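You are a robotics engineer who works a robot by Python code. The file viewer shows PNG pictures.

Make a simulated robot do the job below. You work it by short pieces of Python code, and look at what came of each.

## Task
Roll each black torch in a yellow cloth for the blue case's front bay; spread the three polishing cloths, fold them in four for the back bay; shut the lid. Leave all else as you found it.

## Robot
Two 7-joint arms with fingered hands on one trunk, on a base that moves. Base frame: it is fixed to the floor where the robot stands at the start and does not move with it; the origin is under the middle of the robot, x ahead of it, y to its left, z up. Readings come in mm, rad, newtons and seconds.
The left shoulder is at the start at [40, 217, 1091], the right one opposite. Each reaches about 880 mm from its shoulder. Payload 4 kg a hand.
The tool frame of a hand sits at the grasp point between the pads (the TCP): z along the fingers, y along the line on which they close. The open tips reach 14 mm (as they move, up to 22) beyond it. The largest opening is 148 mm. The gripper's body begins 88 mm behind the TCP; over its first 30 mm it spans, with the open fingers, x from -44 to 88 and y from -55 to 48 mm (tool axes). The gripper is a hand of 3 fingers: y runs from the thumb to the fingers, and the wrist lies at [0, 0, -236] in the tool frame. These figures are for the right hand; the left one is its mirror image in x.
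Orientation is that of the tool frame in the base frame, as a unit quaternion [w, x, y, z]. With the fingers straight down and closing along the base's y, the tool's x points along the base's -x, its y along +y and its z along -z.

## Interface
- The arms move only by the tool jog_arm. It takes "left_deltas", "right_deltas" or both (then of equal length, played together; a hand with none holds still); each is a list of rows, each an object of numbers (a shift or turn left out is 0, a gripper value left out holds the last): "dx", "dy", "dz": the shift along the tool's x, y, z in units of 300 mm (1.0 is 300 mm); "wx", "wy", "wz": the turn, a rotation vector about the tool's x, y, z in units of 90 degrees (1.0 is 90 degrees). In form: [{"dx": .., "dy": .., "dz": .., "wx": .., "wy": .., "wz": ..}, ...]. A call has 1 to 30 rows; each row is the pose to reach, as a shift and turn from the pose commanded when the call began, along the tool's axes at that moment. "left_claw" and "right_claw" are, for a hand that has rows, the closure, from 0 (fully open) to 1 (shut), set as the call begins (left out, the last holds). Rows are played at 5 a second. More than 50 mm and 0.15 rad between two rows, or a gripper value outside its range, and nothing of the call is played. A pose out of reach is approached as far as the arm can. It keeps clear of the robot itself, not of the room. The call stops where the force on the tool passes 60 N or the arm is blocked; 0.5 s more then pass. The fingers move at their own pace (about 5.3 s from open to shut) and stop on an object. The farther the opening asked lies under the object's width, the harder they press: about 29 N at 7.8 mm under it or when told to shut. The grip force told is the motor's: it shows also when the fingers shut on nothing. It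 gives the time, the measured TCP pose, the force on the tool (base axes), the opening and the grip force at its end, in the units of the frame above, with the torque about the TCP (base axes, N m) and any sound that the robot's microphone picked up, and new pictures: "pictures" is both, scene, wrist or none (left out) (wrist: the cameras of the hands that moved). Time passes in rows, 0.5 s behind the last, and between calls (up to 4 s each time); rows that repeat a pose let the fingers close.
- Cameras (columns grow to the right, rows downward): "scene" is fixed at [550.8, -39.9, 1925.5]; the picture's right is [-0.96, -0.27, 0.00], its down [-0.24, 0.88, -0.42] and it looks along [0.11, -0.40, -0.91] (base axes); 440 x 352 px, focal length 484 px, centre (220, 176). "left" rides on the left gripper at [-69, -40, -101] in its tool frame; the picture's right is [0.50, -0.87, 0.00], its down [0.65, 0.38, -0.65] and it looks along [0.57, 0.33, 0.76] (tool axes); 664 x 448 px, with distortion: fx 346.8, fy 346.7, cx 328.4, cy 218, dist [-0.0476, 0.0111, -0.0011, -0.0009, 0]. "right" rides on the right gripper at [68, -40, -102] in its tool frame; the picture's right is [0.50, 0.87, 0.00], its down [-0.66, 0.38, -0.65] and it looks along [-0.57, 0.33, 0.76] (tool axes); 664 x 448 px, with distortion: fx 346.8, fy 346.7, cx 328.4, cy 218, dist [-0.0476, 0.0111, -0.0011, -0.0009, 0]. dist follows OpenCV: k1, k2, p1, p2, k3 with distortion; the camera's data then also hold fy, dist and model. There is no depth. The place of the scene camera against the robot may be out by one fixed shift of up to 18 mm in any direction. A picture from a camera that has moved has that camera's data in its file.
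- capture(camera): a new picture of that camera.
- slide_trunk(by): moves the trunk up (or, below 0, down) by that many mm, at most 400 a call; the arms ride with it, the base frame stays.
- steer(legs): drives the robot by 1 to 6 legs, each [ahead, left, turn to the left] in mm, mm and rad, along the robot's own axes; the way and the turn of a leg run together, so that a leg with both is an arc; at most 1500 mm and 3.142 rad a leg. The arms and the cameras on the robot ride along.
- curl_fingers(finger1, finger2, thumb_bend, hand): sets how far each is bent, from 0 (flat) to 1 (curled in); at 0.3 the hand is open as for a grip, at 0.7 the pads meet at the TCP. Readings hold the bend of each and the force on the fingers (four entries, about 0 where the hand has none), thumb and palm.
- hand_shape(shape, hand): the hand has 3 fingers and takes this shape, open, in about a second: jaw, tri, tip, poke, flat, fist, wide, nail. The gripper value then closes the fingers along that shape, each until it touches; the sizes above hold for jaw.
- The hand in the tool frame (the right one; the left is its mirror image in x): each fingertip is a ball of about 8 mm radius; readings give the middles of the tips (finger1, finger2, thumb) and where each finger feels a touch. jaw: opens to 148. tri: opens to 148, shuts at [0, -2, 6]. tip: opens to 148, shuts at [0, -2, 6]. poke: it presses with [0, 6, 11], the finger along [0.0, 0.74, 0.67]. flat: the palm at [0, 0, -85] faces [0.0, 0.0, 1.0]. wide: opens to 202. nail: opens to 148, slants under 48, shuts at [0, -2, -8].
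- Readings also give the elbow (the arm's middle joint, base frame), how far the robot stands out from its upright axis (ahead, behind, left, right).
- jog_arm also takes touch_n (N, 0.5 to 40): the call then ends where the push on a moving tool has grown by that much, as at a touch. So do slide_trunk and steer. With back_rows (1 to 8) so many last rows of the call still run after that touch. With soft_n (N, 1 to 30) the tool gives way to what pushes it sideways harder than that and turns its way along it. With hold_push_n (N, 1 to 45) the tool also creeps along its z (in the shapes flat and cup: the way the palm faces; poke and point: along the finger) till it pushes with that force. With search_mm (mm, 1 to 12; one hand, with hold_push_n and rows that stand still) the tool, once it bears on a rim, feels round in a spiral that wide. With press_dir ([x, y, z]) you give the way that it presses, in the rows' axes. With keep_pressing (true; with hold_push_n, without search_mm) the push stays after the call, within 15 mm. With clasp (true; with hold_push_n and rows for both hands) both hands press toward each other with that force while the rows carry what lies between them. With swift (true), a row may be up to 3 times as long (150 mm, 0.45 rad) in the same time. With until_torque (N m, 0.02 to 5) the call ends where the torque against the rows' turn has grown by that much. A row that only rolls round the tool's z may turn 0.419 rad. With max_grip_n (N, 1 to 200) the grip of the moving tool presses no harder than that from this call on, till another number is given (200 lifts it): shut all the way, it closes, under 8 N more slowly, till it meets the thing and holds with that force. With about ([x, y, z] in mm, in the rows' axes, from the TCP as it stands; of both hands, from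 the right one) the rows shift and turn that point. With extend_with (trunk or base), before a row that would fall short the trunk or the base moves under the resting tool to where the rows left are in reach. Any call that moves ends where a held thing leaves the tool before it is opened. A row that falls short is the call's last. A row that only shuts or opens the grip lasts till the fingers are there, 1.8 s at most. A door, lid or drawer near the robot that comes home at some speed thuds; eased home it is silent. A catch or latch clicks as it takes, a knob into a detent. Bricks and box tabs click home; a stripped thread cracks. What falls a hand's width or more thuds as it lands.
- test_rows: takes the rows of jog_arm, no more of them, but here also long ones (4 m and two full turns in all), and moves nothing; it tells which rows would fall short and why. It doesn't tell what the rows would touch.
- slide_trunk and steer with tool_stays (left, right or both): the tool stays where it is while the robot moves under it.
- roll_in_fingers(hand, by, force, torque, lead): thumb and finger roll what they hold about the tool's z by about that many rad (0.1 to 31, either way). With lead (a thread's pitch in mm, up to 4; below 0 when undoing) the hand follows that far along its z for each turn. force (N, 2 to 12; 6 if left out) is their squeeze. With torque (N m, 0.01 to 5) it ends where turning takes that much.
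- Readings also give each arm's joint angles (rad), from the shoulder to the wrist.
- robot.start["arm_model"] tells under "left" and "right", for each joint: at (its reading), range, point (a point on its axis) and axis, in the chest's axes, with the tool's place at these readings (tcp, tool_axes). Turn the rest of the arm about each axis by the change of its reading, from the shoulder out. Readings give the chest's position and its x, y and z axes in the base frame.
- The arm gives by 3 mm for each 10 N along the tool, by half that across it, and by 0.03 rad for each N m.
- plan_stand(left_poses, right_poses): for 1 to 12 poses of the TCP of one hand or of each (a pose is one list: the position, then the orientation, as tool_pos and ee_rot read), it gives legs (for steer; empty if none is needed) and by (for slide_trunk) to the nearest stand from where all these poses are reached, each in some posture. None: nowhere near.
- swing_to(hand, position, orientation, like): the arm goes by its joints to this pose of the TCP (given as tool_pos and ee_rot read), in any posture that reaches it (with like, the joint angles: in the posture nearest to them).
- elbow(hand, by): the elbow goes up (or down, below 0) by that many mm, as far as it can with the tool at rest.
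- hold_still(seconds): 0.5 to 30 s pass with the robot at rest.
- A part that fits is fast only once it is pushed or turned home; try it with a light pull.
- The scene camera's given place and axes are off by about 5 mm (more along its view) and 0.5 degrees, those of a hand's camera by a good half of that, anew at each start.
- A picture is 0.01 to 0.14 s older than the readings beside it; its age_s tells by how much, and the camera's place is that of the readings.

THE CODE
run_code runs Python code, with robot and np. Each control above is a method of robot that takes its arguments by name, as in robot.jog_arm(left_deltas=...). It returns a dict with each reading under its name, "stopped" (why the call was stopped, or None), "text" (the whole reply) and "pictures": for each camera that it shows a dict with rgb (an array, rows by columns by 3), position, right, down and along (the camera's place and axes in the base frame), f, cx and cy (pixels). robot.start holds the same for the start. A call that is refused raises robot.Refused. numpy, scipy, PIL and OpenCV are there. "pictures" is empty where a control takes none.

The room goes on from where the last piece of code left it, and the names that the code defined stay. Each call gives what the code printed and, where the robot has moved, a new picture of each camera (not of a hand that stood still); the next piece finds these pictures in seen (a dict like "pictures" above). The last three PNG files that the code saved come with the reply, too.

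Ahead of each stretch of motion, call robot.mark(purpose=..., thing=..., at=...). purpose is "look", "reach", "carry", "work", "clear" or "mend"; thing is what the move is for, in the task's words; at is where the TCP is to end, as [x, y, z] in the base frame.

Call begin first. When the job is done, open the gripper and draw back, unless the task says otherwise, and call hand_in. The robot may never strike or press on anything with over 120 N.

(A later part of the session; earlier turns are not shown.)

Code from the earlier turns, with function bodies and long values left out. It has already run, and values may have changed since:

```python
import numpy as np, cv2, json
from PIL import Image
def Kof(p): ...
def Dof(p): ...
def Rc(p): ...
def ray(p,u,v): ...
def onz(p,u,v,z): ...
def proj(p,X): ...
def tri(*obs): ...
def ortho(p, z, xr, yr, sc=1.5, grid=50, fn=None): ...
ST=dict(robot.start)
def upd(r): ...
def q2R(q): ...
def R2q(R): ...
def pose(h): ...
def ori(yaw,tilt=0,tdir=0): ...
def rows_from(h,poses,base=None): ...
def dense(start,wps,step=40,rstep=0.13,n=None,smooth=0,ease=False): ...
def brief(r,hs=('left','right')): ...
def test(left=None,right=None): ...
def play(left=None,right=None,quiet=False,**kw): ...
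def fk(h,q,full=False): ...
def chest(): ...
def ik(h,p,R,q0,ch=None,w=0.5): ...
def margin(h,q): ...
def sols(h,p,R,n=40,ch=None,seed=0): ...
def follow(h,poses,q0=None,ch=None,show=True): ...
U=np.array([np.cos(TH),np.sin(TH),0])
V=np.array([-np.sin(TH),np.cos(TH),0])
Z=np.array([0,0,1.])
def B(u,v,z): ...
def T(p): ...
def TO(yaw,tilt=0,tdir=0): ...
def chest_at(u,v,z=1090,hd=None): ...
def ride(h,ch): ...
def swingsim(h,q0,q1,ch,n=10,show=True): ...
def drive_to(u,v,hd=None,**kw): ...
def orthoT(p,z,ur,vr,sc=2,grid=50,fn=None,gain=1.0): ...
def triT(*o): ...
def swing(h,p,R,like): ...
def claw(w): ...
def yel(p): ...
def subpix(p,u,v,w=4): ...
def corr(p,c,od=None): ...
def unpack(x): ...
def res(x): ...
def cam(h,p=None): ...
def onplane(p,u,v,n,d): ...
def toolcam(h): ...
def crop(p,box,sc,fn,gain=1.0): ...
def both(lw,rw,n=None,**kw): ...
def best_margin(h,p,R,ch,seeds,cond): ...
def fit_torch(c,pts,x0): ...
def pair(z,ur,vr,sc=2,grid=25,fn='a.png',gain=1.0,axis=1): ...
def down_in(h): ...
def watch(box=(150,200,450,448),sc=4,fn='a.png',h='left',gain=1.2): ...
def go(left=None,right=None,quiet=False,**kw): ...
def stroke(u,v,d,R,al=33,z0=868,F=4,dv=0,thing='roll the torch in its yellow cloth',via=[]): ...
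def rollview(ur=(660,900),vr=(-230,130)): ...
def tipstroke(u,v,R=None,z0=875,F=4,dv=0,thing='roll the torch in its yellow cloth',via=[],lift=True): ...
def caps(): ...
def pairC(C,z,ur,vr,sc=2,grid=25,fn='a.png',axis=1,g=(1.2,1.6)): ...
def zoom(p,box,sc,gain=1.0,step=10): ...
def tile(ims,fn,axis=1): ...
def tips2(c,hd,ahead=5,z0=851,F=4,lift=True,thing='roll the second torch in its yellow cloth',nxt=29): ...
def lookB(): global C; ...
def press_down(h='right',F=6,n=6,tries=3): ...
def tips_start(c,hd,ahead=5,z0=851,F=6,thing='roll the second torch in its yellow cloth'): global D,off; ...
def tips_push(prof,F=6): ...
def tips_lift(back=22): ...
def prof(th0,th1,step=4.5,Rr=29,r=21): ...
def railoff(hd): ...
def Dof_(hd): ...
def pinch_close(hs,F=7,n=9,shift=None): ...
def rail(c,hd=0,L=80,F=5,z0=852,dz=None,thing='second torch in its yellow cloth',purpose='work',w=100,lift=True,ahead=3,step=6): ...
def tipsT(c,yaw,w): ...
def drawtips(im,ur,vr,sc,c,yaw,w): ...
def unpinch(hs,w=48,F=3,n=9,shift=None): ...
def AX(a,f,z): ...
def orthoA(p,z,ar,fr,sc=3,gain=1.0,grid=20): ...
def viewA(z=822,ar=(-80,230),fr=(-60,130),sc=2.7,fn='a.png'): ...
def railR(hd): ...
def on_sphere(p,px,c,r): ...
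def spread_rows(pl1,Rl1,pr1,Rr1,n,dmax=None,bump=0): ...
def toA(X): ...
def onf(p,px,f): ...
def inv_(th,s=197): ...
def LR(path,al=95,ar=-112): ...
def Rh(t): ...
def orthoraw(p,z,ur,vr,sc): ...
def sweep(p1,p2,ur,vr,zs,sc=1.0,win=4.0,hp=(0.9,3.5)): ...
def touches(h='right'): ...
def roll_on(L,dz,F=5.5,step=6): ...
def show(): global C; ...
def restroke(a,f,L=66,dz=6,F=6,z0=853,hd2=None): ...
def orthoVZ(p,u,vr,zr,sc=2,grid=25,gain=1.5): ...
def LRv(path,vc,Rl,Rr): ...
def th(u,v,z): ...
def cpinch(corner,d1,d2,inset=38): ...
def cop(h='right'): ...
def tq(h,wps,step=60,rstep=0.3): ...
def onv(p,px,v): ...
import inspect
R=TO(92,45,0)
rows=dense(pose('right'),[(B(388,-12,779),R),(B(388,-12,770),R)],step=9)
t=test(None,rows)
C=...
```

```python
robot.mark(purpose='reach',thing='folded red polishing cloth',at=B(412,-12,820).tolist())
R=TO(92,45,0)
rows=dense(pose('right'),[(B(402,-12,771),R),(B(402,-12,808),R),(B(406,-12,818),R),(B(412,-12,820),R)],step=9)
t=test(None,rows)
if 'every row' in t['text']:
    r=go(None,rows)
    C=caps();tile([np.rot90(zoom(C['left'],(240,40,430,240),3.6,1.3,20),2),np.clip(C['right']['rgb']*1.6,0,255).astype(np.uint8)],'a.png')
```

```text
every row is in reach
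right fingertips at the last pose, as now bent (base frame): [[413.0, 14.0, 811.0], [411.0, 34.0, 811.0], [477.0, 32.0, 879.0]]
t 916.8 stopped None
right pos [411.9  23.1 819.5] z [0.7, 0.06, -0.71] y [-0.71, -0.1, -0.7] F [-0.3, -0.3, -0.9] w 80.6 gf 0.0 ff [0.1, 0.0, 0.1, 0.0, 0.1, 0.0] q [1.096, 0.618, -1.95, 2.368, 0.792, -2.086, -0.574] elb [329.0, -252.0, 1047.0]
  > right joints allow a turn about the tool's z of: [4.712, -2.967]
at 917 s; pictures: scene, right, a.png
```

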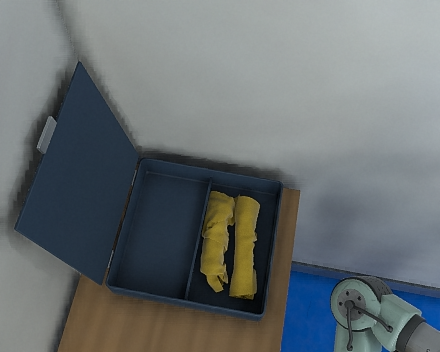

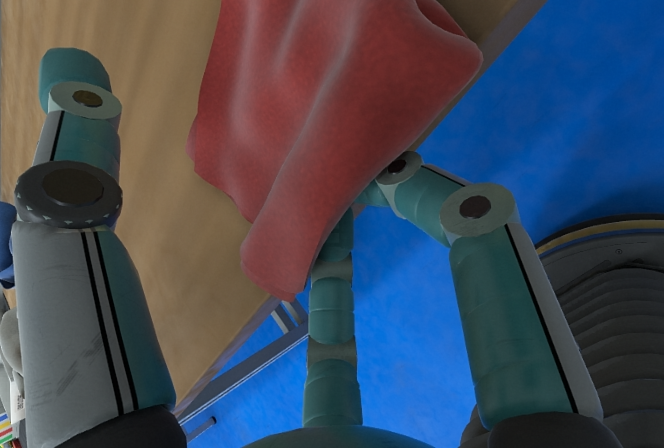

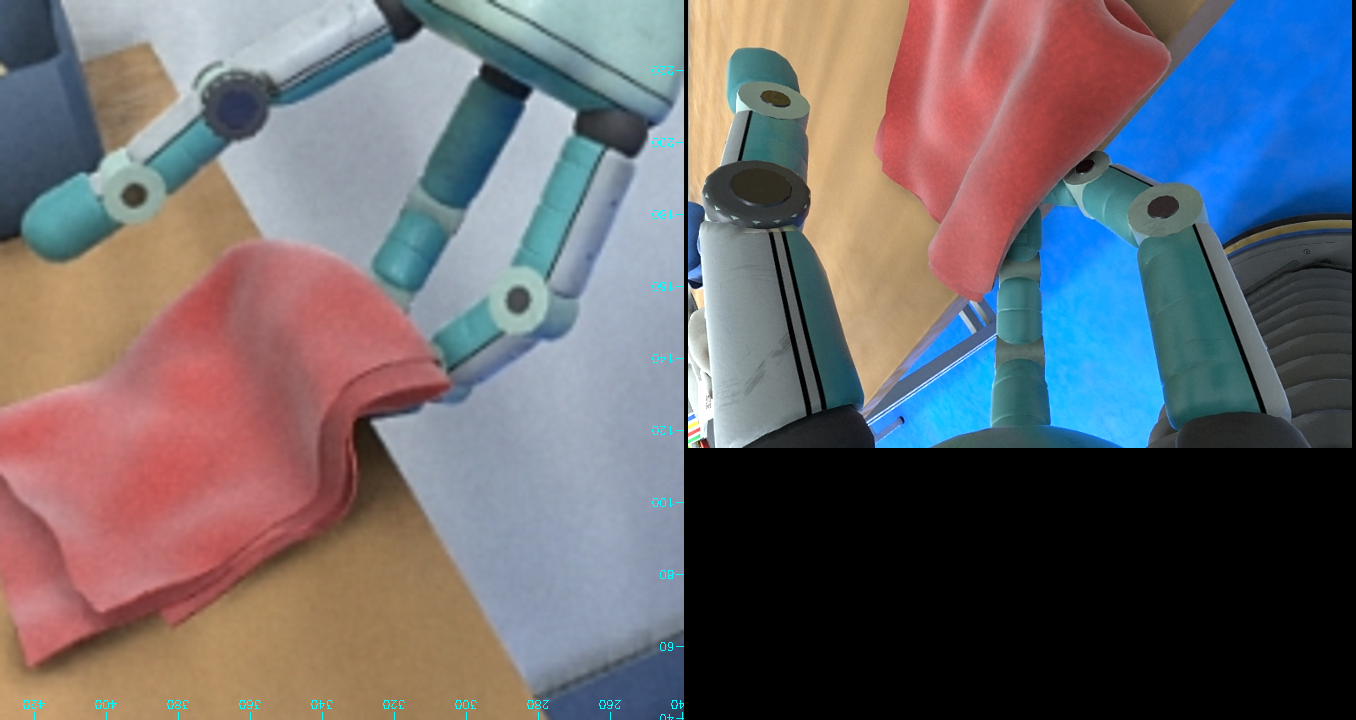

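```python
r=upd(robot.curl_fingers(finger1=.74,finger2=.74,thumb_bend=.80,hand='right'));print(ST['right_bend'],ST['right_fingertips'],ST['right_gripper_width'])
C=caps();tile([np.rot90(zoom(C['left'],(240,40,430,240),3.6,1.3,20),2),np.clip(C['right']['rgb']*1.6,0,255).astype(np.uint8)],'a.png')
```

```text
[0.7, 0.7, 0.68] [[5.2, 7.3, 3.9], [-6.6, 7.4, 3.6], [0.3, -8.8, 4.8]] 2.1
at 918 s; pictures: scene, right, a.png
```

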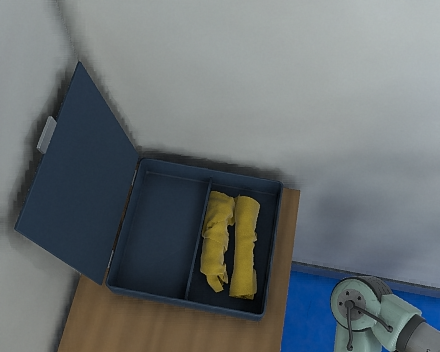

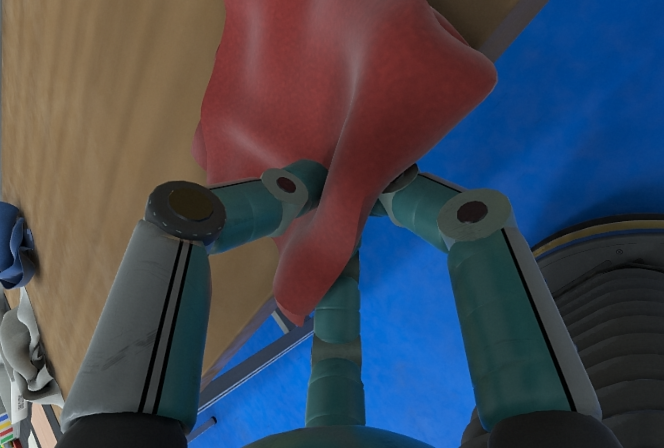

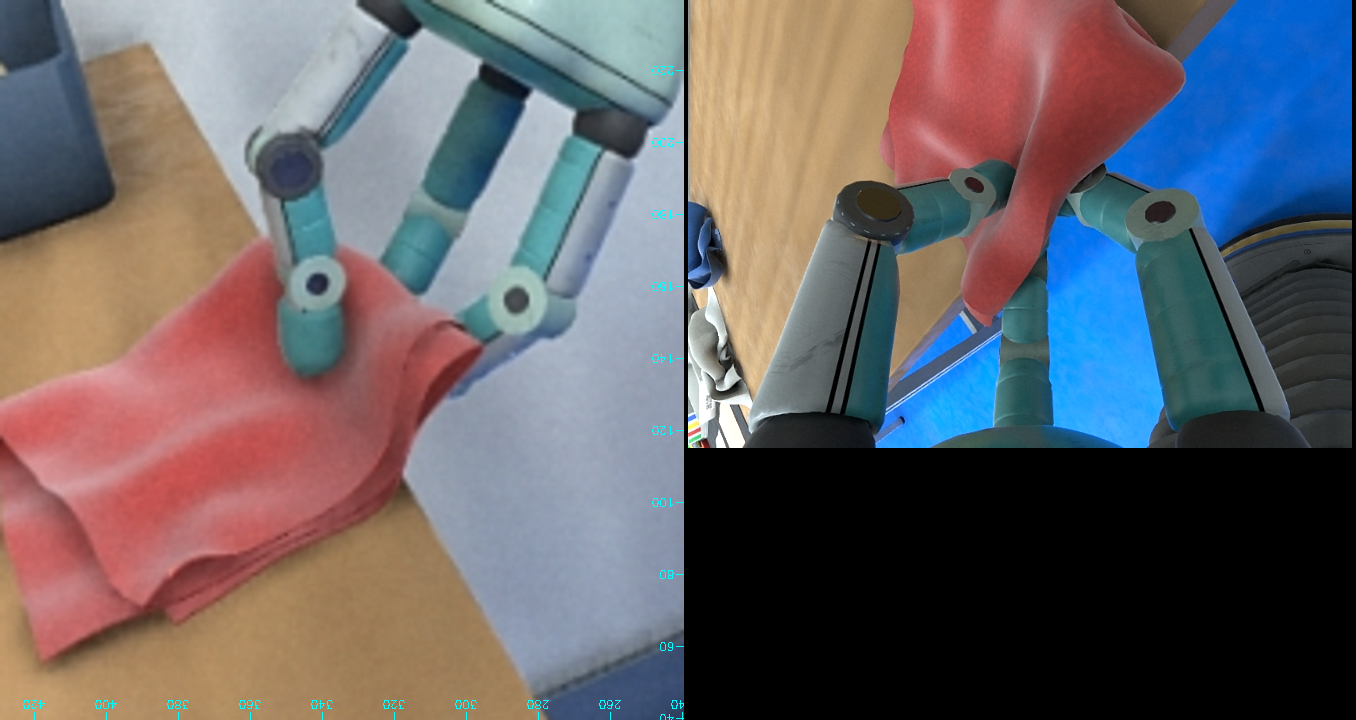

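```python
c0,C0=chest();bx=T([*ST['robot x, y, heading'][:2],0])
print(T(c0),bx)
for (bu,bv,dz) in [(98,60,0),(98,20,0),(110,20,0),(98,20,-45),(98,60,-45),(120,0,0)]:
    ch=(c0+U*(bu-bx[0])+V*(bv-bx[1])+Z*dz,C0)
    sh=np.array([bu-bx[0],bv-bx[1],dz])
    print('base',bu,bv,dz)
    st=(B(440+sh[0],-14+sh[1],930+sh[2]),TO(88,35,-4))
    rows=dense(st,[(B(640,-290,965),TO(40,40,-50)),(B(728,-440,950),TO(-3,42,-93)),(B(728,-505,890),TO(-3,42,-93)),(B(728,-462,822),TO(-3,45,-93))],step=60,rstep=.3)
    q=follow('right',[st],ch=ch,show=False)
    out=[]
    for p,R in rows:
        q,e,a,el=ik('right',p,R,q,ch);out.append((round(e),np.round(T(el)).tolist()))
    print([o[0] for o in out],out[-3][1],out[-1][1],np.round(q,2))
```

```text
[  -5.5  125.2 1199.2] [ -8.9 125.2   0. ]
base 98 60 0
[0, 0, 0, 0, 0, 0, 0, 0, 0, 3] [462.0, -317.0, 1144.0] [478.0, -224.0, 1080.0] [ 1.2  0.3 -1.6  0.1  1.3 -1.5 -1. ]
base 98 20 0
[0, 0, 0, 0, 0, 0, 0, 0, 0, 0] [465.0, -352.0, 1144.0] [475.0, -284.0, 1086.0] [ 1.2  0.3 -1.7  0.4  1.4 -1.7 -0.7]
base 110 20 0
[0, 0, 0, 0, 0, 0, 0, 0, 0] [468.0, -371.0, 1151.0] [478.0, -318.0, 1091.0] [ 1.3  0.4 -1.7  0.6  1.4 -1.8 -0.6]
base 98 20 -45
[0, 0, 0, 0, 0, 0, 0, 0, 0, 0] [463.0, -363.0, 1128.0] [472.0, -323.0, 1074.0] [ 1.3  0.4 -1.7  0.7  1.5 -1.9 -0.6]
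base 98 60 -45
[0, 0, 0, 0, 0, 0, 0, 0, 0, 0] [459.0, -329.0, 1126.0] [470.0, -287.0, 1070.0] [ 1.3  0.5 -1.7  0.5  1.4 -1.7 -0.7]
base 120 0 0
[0, 0, 0, 0, 0, 0, 0, 0, 0] [475.0, -397.0, 1153.0] [485.0, -350.0, 1096.0] [ 1.3  0.5 -1.7  0.8  1.5 -1.9 -0.4]
at 918 s; pictures: none, as the robot has not moved
```

```python
robot.mark(purpose='carry',thing='folded red polishing cloth',at=B(470,-14,945).tolist())
rows=dense(pose('right'),[(B(425,-12,860),TO(92,44,0)),(B(470,-14,945),TO(90,42,-2))],step=22,smooth=1,ease=True)
t=test(None,rows)
if 'every row' in t['text']:
    r=go(None,rows)
    C=caps();tile([np.rot90(C['left']['rgb'],2),np.clip(C['right']['rgb']*1.6,0,255).astype(np.uint8)],'a.png')
```

```text
every row is in reach
right fingertips at the last pose, as now bent (base frame): [[466.0, 20.0, 937.0], [465.0, 32.0, 937.0], [478.0, 27.0, 947.0]]
t 920.2 stopped None
right pos [469.   26.6 944.8] z [0.67, 0.03, -0.74] y [-0.74, -0.08, -0.67] F [-0.1, -0.2, -0.9] w 2.1 gf 0.1 ff [0.1, 0.1, 0.1, 0.0, 0.0, 0.0] q [1.442, 0.637, -1.747, 2.407, 1.297, -2.068, -0.654] elb [363.0, -253.0, 1154.0]
  > right joints allow a turn about the tool's z of: [3.84, -2.618]
at 920 s; pictures: scene, right, a.png
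```

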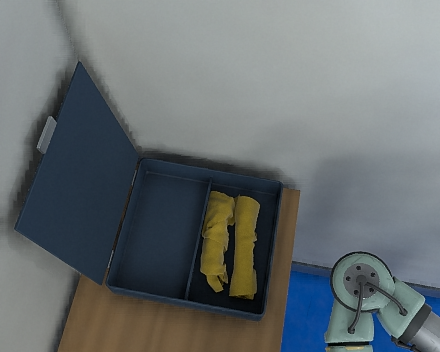

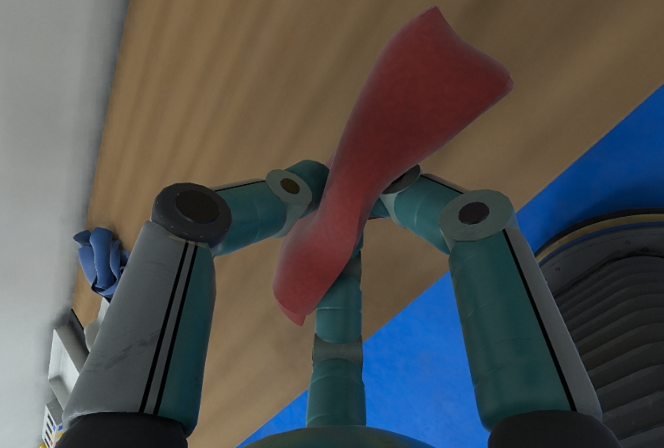

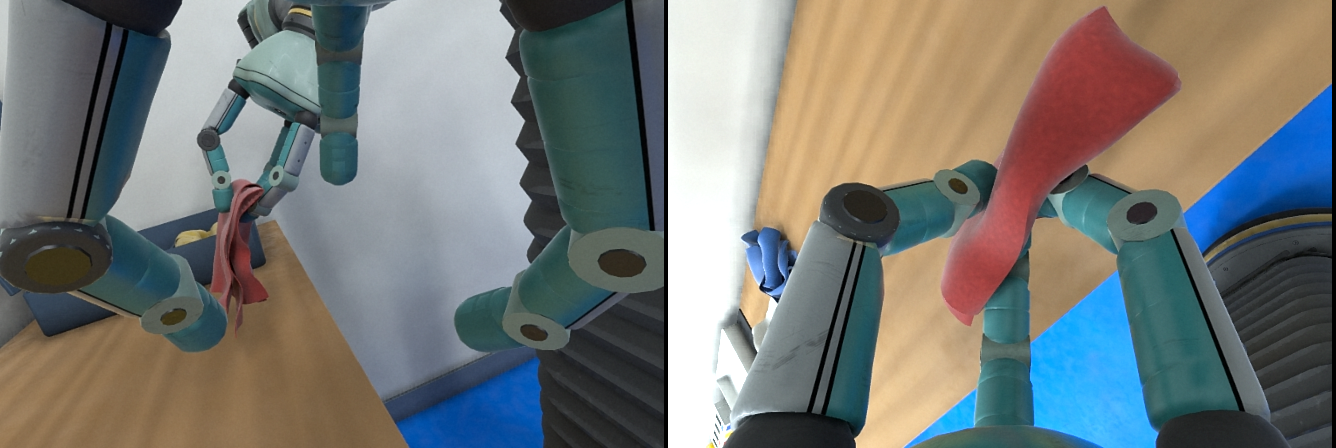

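```python
robot.mark(purpose='carry',thing='folded red polishing cloth',at=B(728,-500,1000).tolist())
r=drive_to(105,20)
rows=dense(pose('right'),[(B(660,-290,1005),TO(45,42,-47)),(B(724,-450,1010),TO(0,42,-90)),(B(728,-510,995),TO(-2,42,-92))],step=35,smooth=2,ease=True)
t=test(None,rows)
if 'every row' in t['text']:
    r=go(None,rows,pictures='both')
    C=caps();S=r['pictures']['scene']
    tile([np.rot90(C['left']['rgb'],2),np.clip(C['right']['rgb']*1.6,0,255).astype(np.uint8)],'a.png')
    Image.fromarray(zoom(S,(80,120,320,340),4,1.6,20)).save('b.png')
```

```text
t 922.5 stopped None
left pos [533.5 130.3 944.9] z [0.1, -0.57, -0.82] y [-0.97, -0.24, 0.05] F [-0.4, -0.9, -0.2] w 89.7 gf 0.0 ff [0.0, 0.1, 0.1, 0.1, 0.1, 0.1] q [1.354, 0.784, -1.484, 2.059, -1.906, 1.162, 1.075] elb [372.0, 508.0, 1142.0]
right pos [590.8 -68.7 945.2] z [0.67, 0.03, -0.74] y [-0.74, -0.07, -0.67] F [-0.3, -0.3, -1.0] w 2.1 gf 0.0 ff [0.0, 0.0, 0.0, 0.1, 0.0, 0.0] q [1.443, 0.639, -1.745, 2.405, 1.3, -2.065, -0.654] elb [485.0, -349.0, 1155.0]
robot [102.1, 29.8, 0.089] [104.3  21.    0. ] [105.7, 28.8, 1198.7]
every row is in reach
right fingertips at the last pose, as now bent (base frame): [[763.0, -443.0, 987.0], [775.0, -442.0, 987.0], [770.0, -455.0, 997.0]]
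t 926.2 stopped None
right pos [ 769.9 -448.2  994.4] z [0.03, -0.67, -0.74] y [-0.04, 0.74, -0.67] F [0.6, -1.0, 0.8] w 2.1 gf 0.0 ff [0.0, 0.0, 0.0, 0.1, 0.0, 0.1] q [1.595, 0.654, -1.747, 0.911, 1.676, -2.058, -0.585] elb [485.0, -354.0, 1202.0]
  > right joints allow a turn about the tool's z of: [3.665, -2.269]
at 926 s; pictures: scene, right, left, a.png, b.png
```

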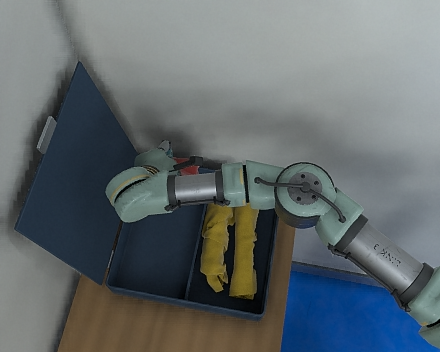

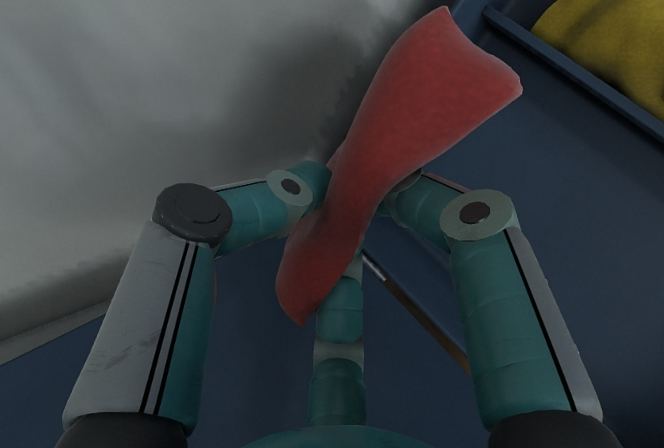

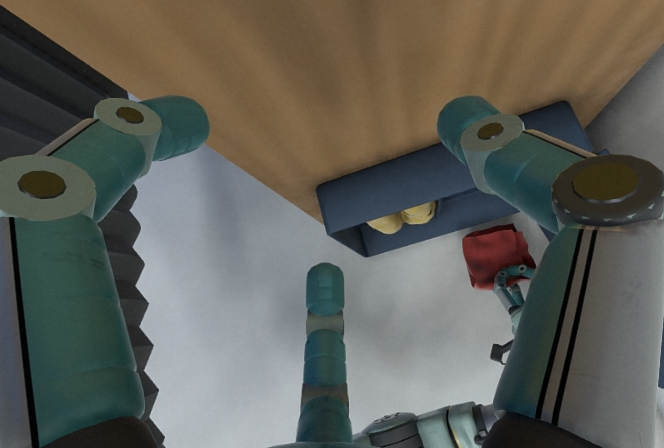

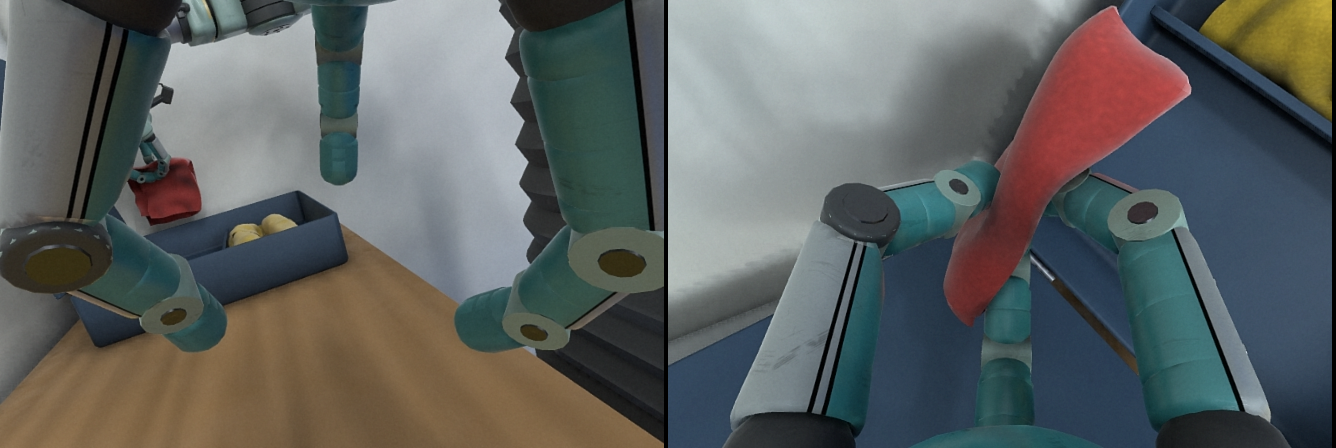

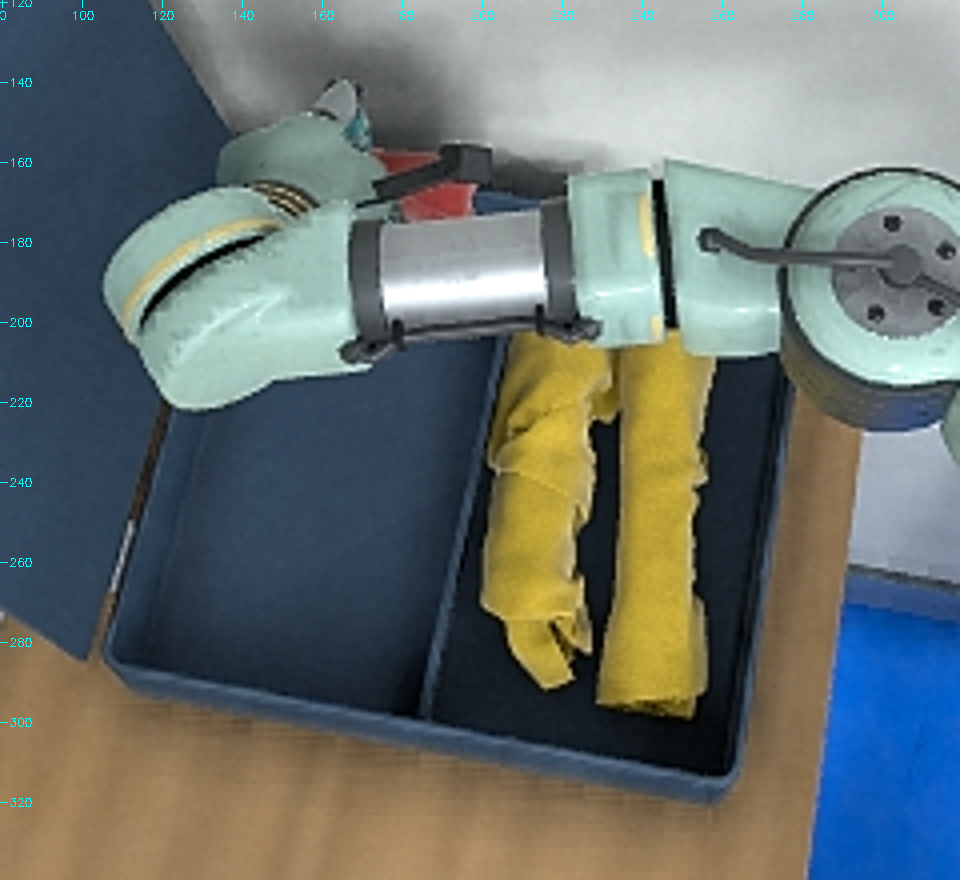

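```python
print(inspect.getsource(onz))
print('divider',[np.round(T(onz(C['right'],p,830)),0) if False else onz(C['right'],p,830) for p in [(487,12),(660,150)]])
Image.fromarray(zoom(C['left'],(300,140,620,330),4,1.3,20)).save('a.png')
Image.fromarray(orthoT(C['right'],871,(600,860),(-620,-380),3,20,None,2.2)).save('b.png')
print([onv(C['left'],p,-510) for p in [(463,238),(470,287),(522,230),(535,265),(490,225)]])
```

```text
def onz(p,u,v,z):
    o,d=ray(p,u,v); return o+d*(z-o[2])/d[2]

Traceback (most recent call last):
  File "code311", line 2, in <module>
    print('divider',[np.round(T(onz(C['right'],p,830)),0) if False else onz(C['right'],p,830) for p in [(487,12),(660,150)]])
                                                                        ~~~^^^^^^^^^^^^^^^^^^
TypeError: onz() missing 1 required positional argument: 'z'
at 926 s; pictures: none, as the robot has not moved
```

```python
print('divider',[T(onz(C['right'],*p,830)) for p in [(487,12),(660,150)]])
Image.fromarray(zoom(C['left'],(300,140,620,330),4,1.3,20)).save('a.png')
Image.fromarray(orthoT(C['right'],871,(600,860),(-620,-380),3,20,None,2.2)).save('b.png')
print([onv(C['left'],p,-510) for p in [(463,238),(470,287),(522,230),(535,265),(490,225)]])
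```

```text
divider [array([ 641.9, -560.5,  830. ]), array([ 648.9, -426.8,  830. ])]
[[673.9, -510.0, 900.0], [655.3, -510.0, 992.9], [780.9, -510.0, 917.4], [778.6, -510.0, 985.8], [729.9, -510.0, 890.8]]
at 926 s; pictures: a.png, b.png
```

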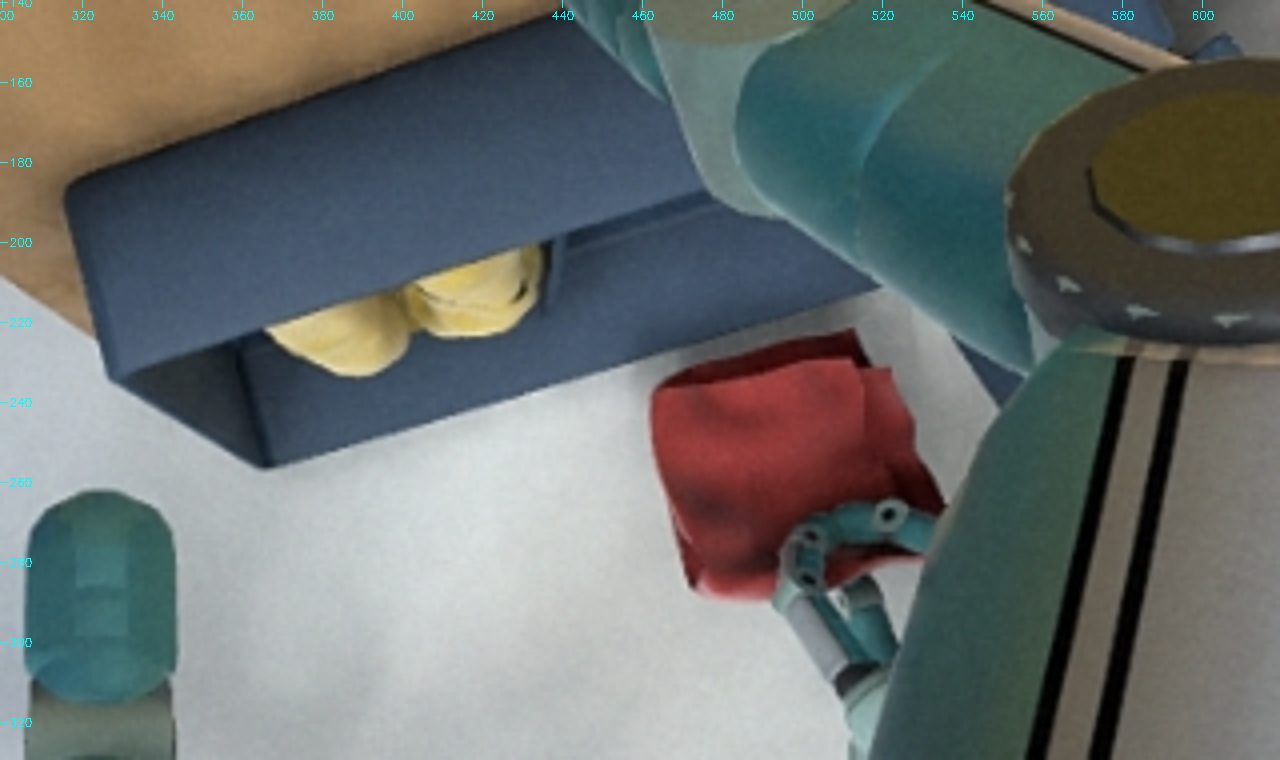

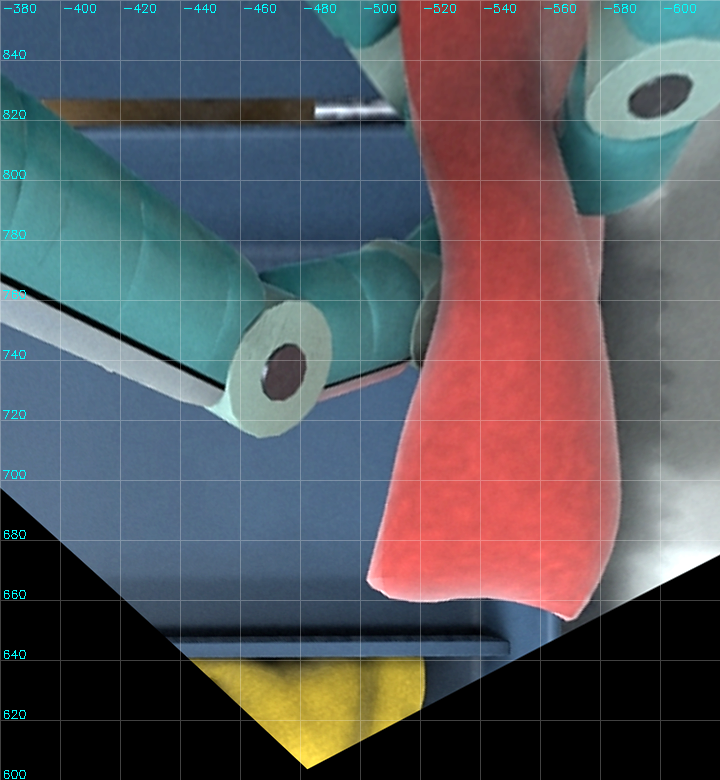

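```python
robot.mark(purpose='carry',thing='folded red polishing cloth',at=B(735,-456,831).tolist())
R=TO(-2,42,-92)
rows=dense(pose('right'),[(B(735,-530,945),R),(B(735,-529,911),R),(B(735,-508,888),R),(B(735,-480,858),R),(B(735,-456,831),R)],step=14,smooth=1,ease=True)
t=test(None,rows)
if 'every row' in t['text']:
    r=go(None,rows,pictures='both')
    C=caps();S=r['pictures']['scene']
    tile([zoom(S,(80,120,260,320),3,1.6,20),np.clip(C['right']['rgb']*1.8,0,255).astype(np.uint8)],'a.png')
```

```text
every row is in reach
right fingertips at the last pose, as now bent (base frame): [[765.0, -387.0, 823.0], [777.0, -385.0, 823.0], [771.0, -399.0, 833.0]]
t 931.0 stopped None
right pos [ 771.3 -389.7  831.4] z [0.03, -0.67, -0.74] y [-0.04, 0.74, -0.67] F [0.7, -1.2, 1.4] w 2.1 gf 0.0 ff [0.0, 0.0, 0.0, 0.0, 0.0, 0.0] q [1.304, 0.445, -1.724, 0.66, 1.477, -1.773, -0.592] elb [500.0, -284.0, 1105.0]
  > right joints allow a turn about the tool's z of: [3.491, -2.269]
at 931 s; pictures: scene, right, a.png
```

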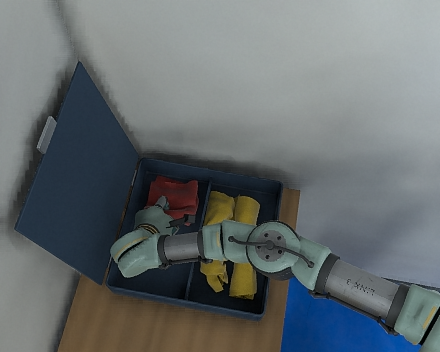

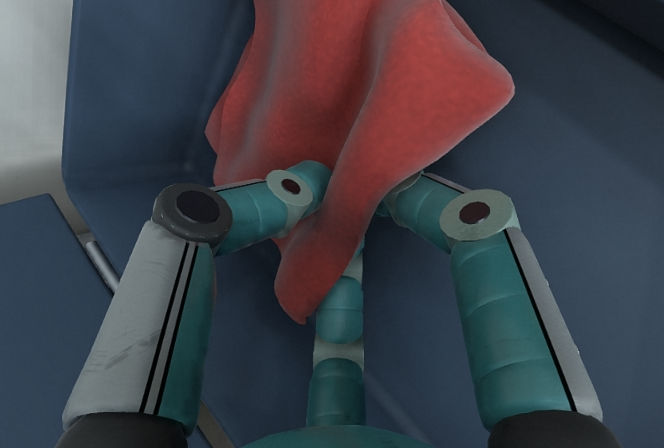

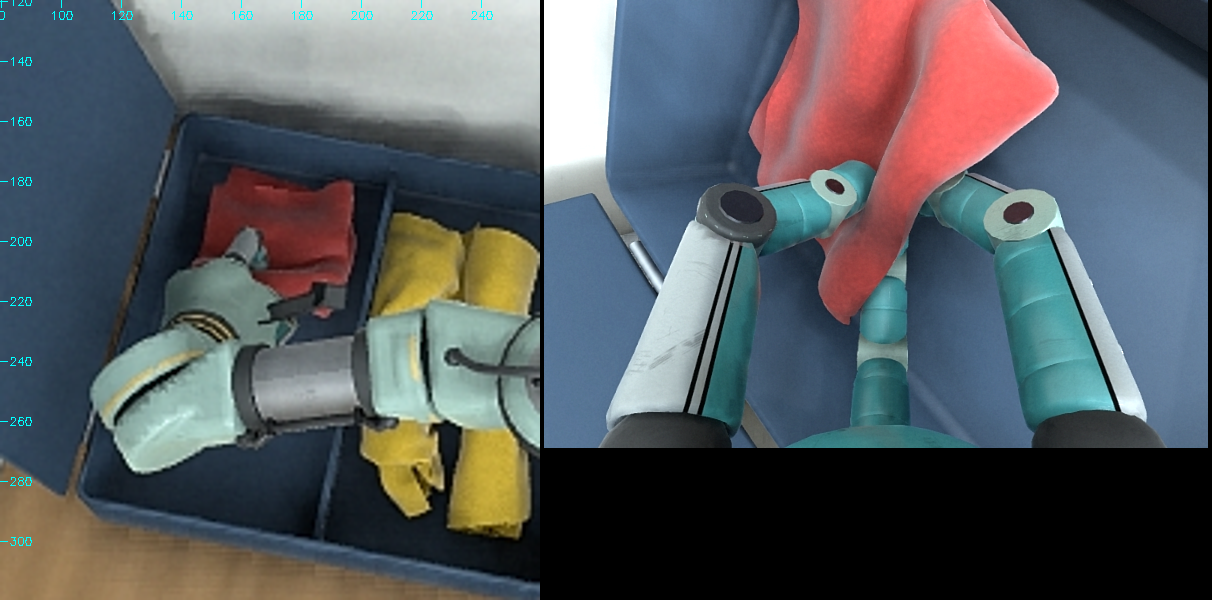

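```python
robot.mark(purpose='clear',thing='folded red polishing cloth',at=B(640,-200,960).tolist())
r=upd(robot.curl_fingers(finger1=.68,finger2=.68,thumb_bend=.45,hand='right'))
R=TO(-2,42,-92)
rows=dense(pose('right'),[(B(735,-425,829),R),(B(735,-400,833),TO(-2,38,-92)),(B(732,-385,870),TO(0,30,-90)),(B(725,-365,930),TO(5,20,-80))],step=18,smooth=1,ease=True)
t=test(None,rows)
if 'every row' in t['text']:
    r=go(None,rows,pictures='both')
    C=caps();S=r['pictures']['scene']
    tile([zoom(S,(100,140,240,260),5,1.6,20),np.clip(C['right']['rgb']*1.8,0,255).astype(np.uint8)],'a.png')
    orthoT(C['right'],815,(630,830),(-590,-370),3,20,'b.png',1.8)
```

```text
every row is in reach
right fingertips at the last pose, as now bent (base frame): [[743.0, -300.0, 922.0], [762.0, -297.0, 923.0], [761.0, -353.0, 942.0]]
t 935.5 stopped None
right pos [ 752.5 -302.1  930. ] z [0.09, -0.33, -0.94] y [-0.15, 0.93, -0.34] F [0.4, -1.0, 0.5] w 45.8 gf 0.0 ff [0.0, 0.0, 0.0, 0.1, 0.1, 0.1] q [1.501, 0.67, -1.587, 1.189, 1.861, -1.97, -0.478] elb [482.0, -359.0, 1177.0]
  > right joints allow a turn about the tool's z of: [3.665, -2.443]
at 935 s; pictures: scene, right, a.png, b.png
```

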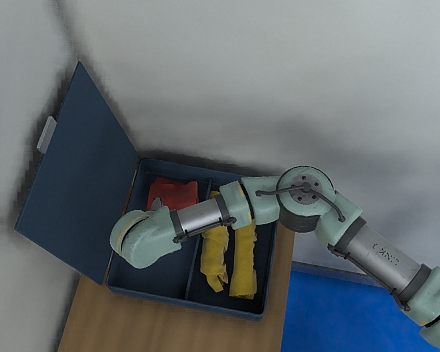

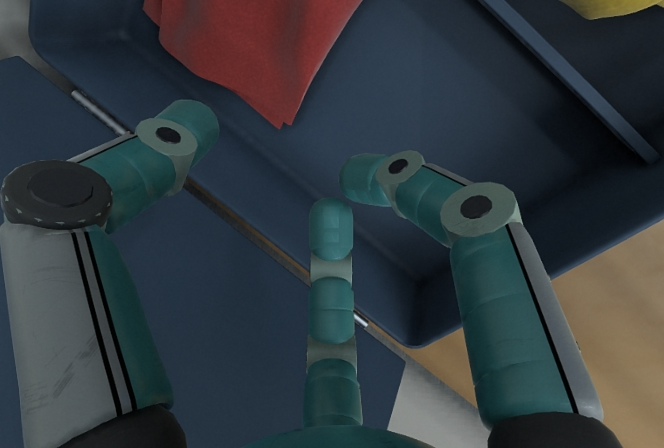

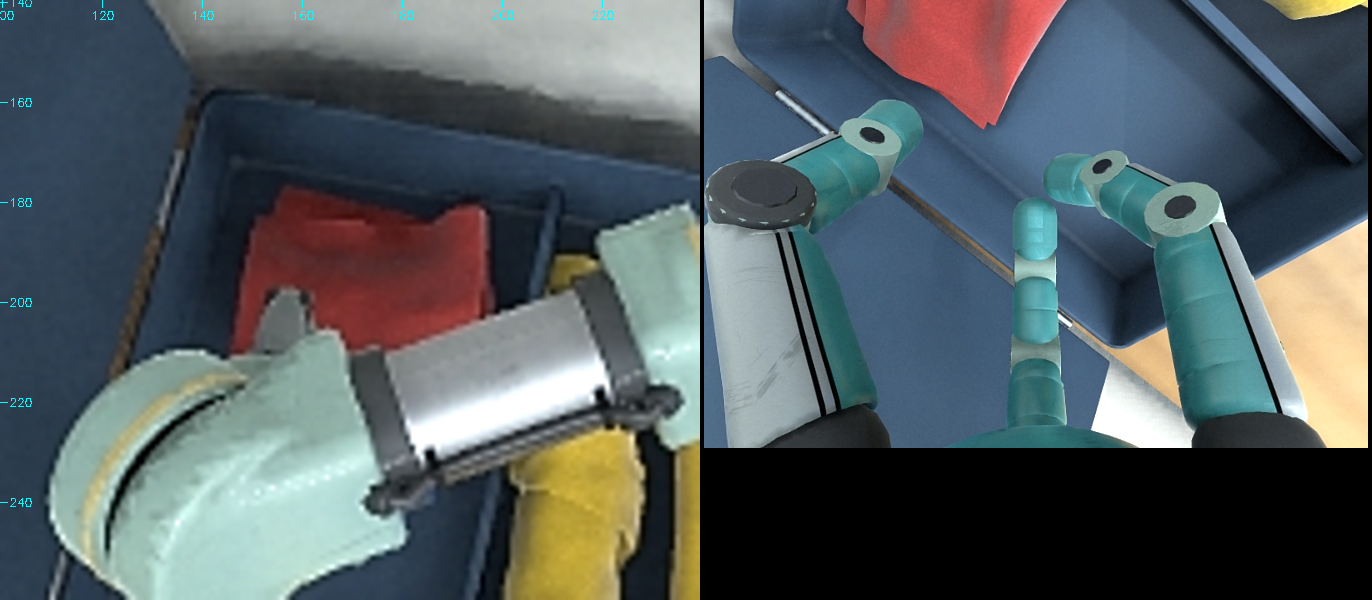

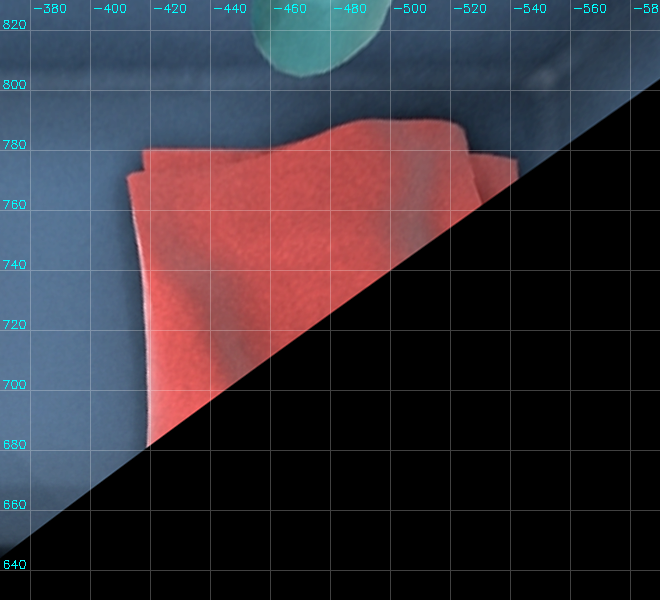

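```python
robot.mark(purpose='reach',thing='blue polishing cloth',at=B(740,480,975).tolist())
l,rr=both([(B(735,250,975),TO(100,10,0))],[(B(660,-280,965),TO(8,10,-60)),(B(570,-60,965),TO(10,0,0))],step=40,smooth=1,ease=True)
t=test(l,rr)
if t['text'].count('every row')>=1 and 'short' not in t['text']:
    r=go(l,rr,left_claw=claw(70),right_claw=claw(70))
    r=drive_to(104,250)
    C=caps();tile([np.clip(C['left']['rgb']*1.3,0,255).astype(np.uint8),np.clip(C['right']['rgb']*1.6,0,255).astype(np.uint8)],'a.png')
    pairC(C,808,(660,920),(380,620),2.5,20,'b.png',g=(1.6,2.0))
```

```text
every row is in reach
left fingertips at the last pose, as now bent (base frame): [[676.0, 350.0, 963.0], [699.0, 262.0, 966.0], [762.0, 326.0, 978.0]]
right fingertips at the last pose, as now bent (base frame): [[563.0, -8.0, 958.0], [582.0, -2.0, 958.0], [588.0, -63.0, 958.0]]
t 939.0 stopped None
left pos [711.  311.9 975.7] z [0.18, 0.01, -0.98] y [-0.95, -0.26, -0.17] F [0.0, -0.1, -0.2] w 70.7 gf 0.0 ff [0.0, 0.1, 0.0, 0.0, 0.0, 0.1] q [1.71, 0.574, -1.789, 1.33, -2.016, 1.581, 0.456] elb [424.0, 449.0, 1237.0]
right pos [574.2 -11.2 963.9] z [0.0, -0.0, -1.0] y [-0.26, 0.97, -0.0] F [-0.1, -0.2, 0.3] w 69.2 gf 0.1 ff [0.0, 0.1, 0.0, 0.0, 0.0, 0.0] q [1.632, 0.45, -1.642, 1.845, 2.182, -1.834, 0.229] elb [513.0, -285.0, 1218.0]
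  > left joints allow a turn about the tool's z of: [3.491, -2.967]
  > right joints allow a turn about the tool's z of: [3.491, -3.84]
t 941.3 stopped None
left pos [690.6 540.8 975. ] z [0.18, 0.01, -0.98] y [-0.95, -0.26, -0.17] F [0.1, 0.0, 0.1] w 70.7 gf 0.1 ff [0.1, 0.1, 0.0, 0.1, 0.0, 0.1] q [1.709, 0.574, -1.789, 1.328, -2.016, 1.581, 0.456] elb [404.0, 677.0, 1237.0]
right pos [553.5 217.8 964. ] z [0.0, -0.01, -1.0] y [-0.26, 0.97, -0.01] F [0.3, -0.6, 0.0] w 69.2 gf 0.0 ff [0.1, 0.1, 0.1, 0.0, 0.0, 0.0] q [1.632, 0.45, -1.642, 1.843, 2.182, -1.834, 0.229] elb [492.0, -57.0, 1218.0]
robot [80.1, 253.8, 0.093] [101.4 246.1   0. ] [86.4, 257.8, 1198.2]
at 941 s; pictures: scene, right, left, a.png, b.png
```

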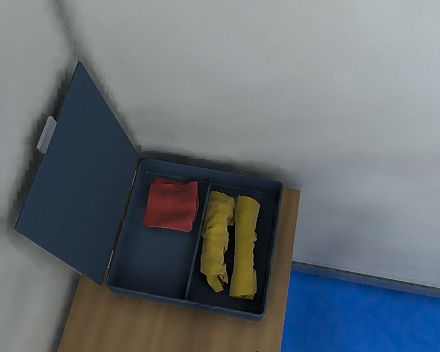

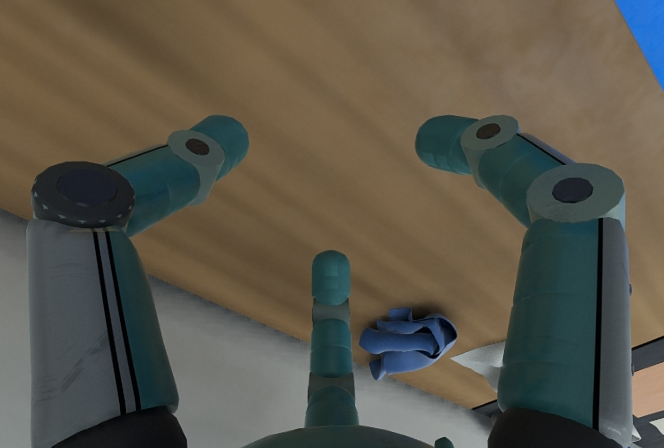

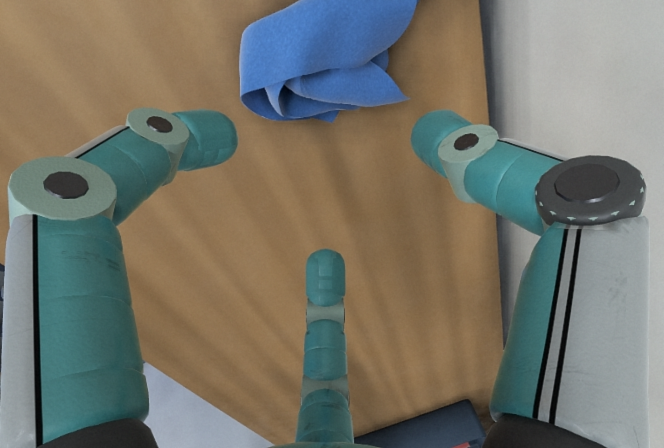

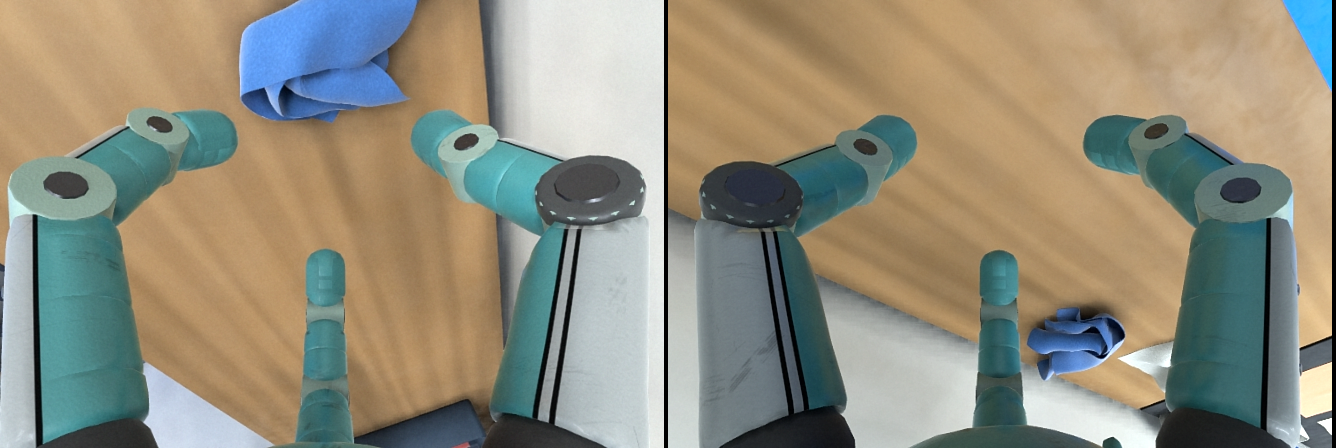

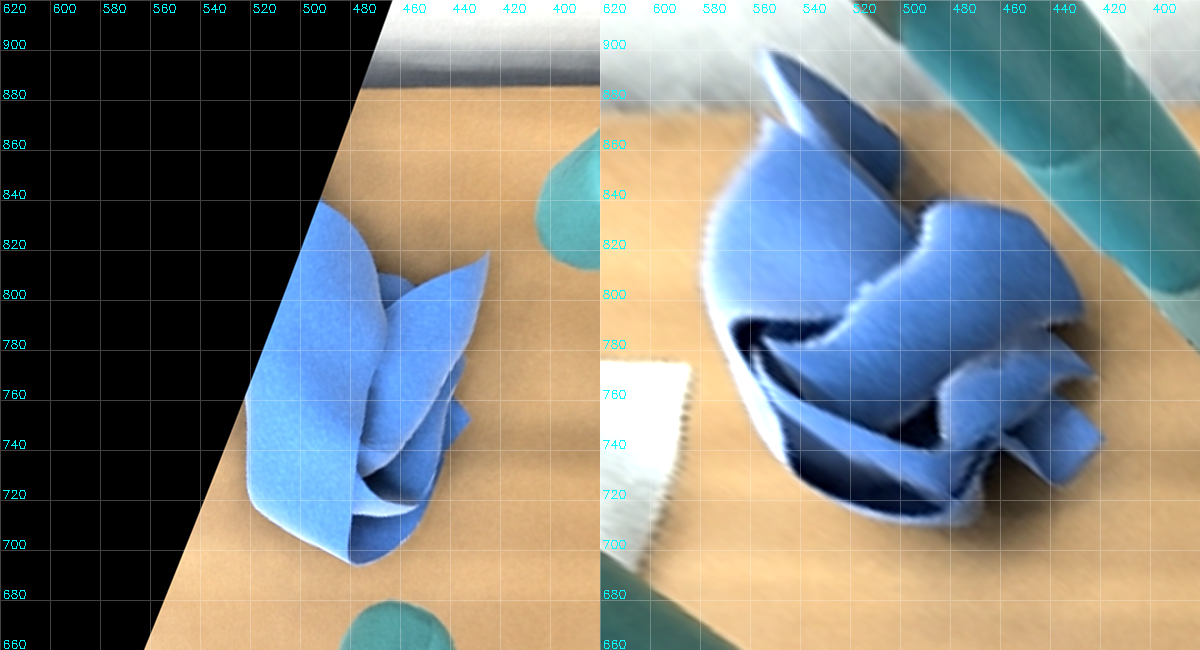

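```python
tile([zoom(C['left'],(225,0,430,135),3.6,1.4,20),zoom(C['right'],(345,290,475,395),5,2.2,10)],'a.png')
```

```text
at 941 s; pictures: a.png
```

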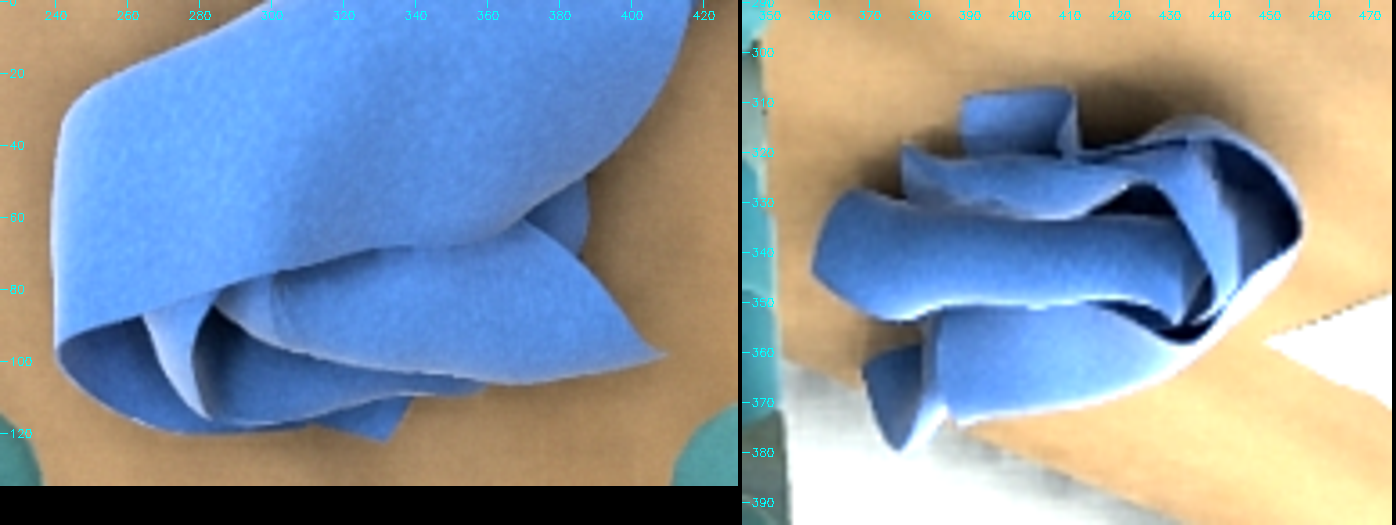

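```python
L,Rr=C['left'],C['right']
for nm,a,b in [('A',(332,122),(388,308)),('B1',(409,98),(366,327)),('B2',(409,98),(358,343)),('B3',(409,98),(377,318)),('C',(362,108),(377,318)),('loop',(240,98),(455,333)),('w',(283,116),(435,318)),('A2',(312,118),(410,307))]:
    print(nm,triT((L,*a),(Rr,*b)))
```

```text
A (array([753.3, 427.3, 798.2]), [0.2, 0.2])
B1 (array([810.5, 429.8, 805.2]), [10.2, 10.2])
B2 (array([816.1, 430.6, 820.4]), [0.3, 0.3])
B3 (array([802.3, 432.6, 800.3]), [20.1, 20.1])
C (array([779.3, 430.4, 800.2]), [1.7, 1.7])
loop (array([700.5, 486.5, 836.8]), [1.0, 1.0])
w (array([714.6, 460.4, 821. ]), [5.4, 5.4])
A2 (array([734.7, 441.9, 802.2]), [4.7, 4.7])
at 941 s; pictures: none, as the robot has not moved
```

```python
robot.mark(purpose='reach',thing='blue polishing cloth',at=B(800,590,950).tolist())
rows=dense(pose('left'),[(B(800,590,950),TO(120,14,10))],step=35,ease=True)
t=test(rows)
if 'every row' in t['text']:
    C0_=C
    r=go(rows)
    C=caps()
    Image.fromarray(zoom(C['left'],(150,0,520,260),3.2,1.3,20)).save('a.png')
    pairC(C,815,(660,920),(400,640),2.5,20,'b.png',g=(1.4,2.0))
```

```text
every row is in reach
left fingertips at the last pose, as now bent (base frame): [[711.0, 674.0, 938.0], [752.0, 613.0, 943.0], [782.0, 679.0, 955.0]]
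t 942.9 stopped None
left pos [746.9 654.5 950.3] z [0.23, 0.06, -0.97] y [-0.79, -0.56, -0.23] F [0.2, -0.7, 0.1] w 70.7 gf 0.0 ff [0.0, 0.0, 0.1, 0.1, 0.0, 0.0] q [1.613, 0.559, -1.754, 0.885, -1.993, 1.485, 0.429] elb [409.0, 671.0, 1207.0]
  > left joints allow a turn about the tool's z of: [3.316, -2.793]
at 943 s; pictures: scene, left, a.png, b.png
```

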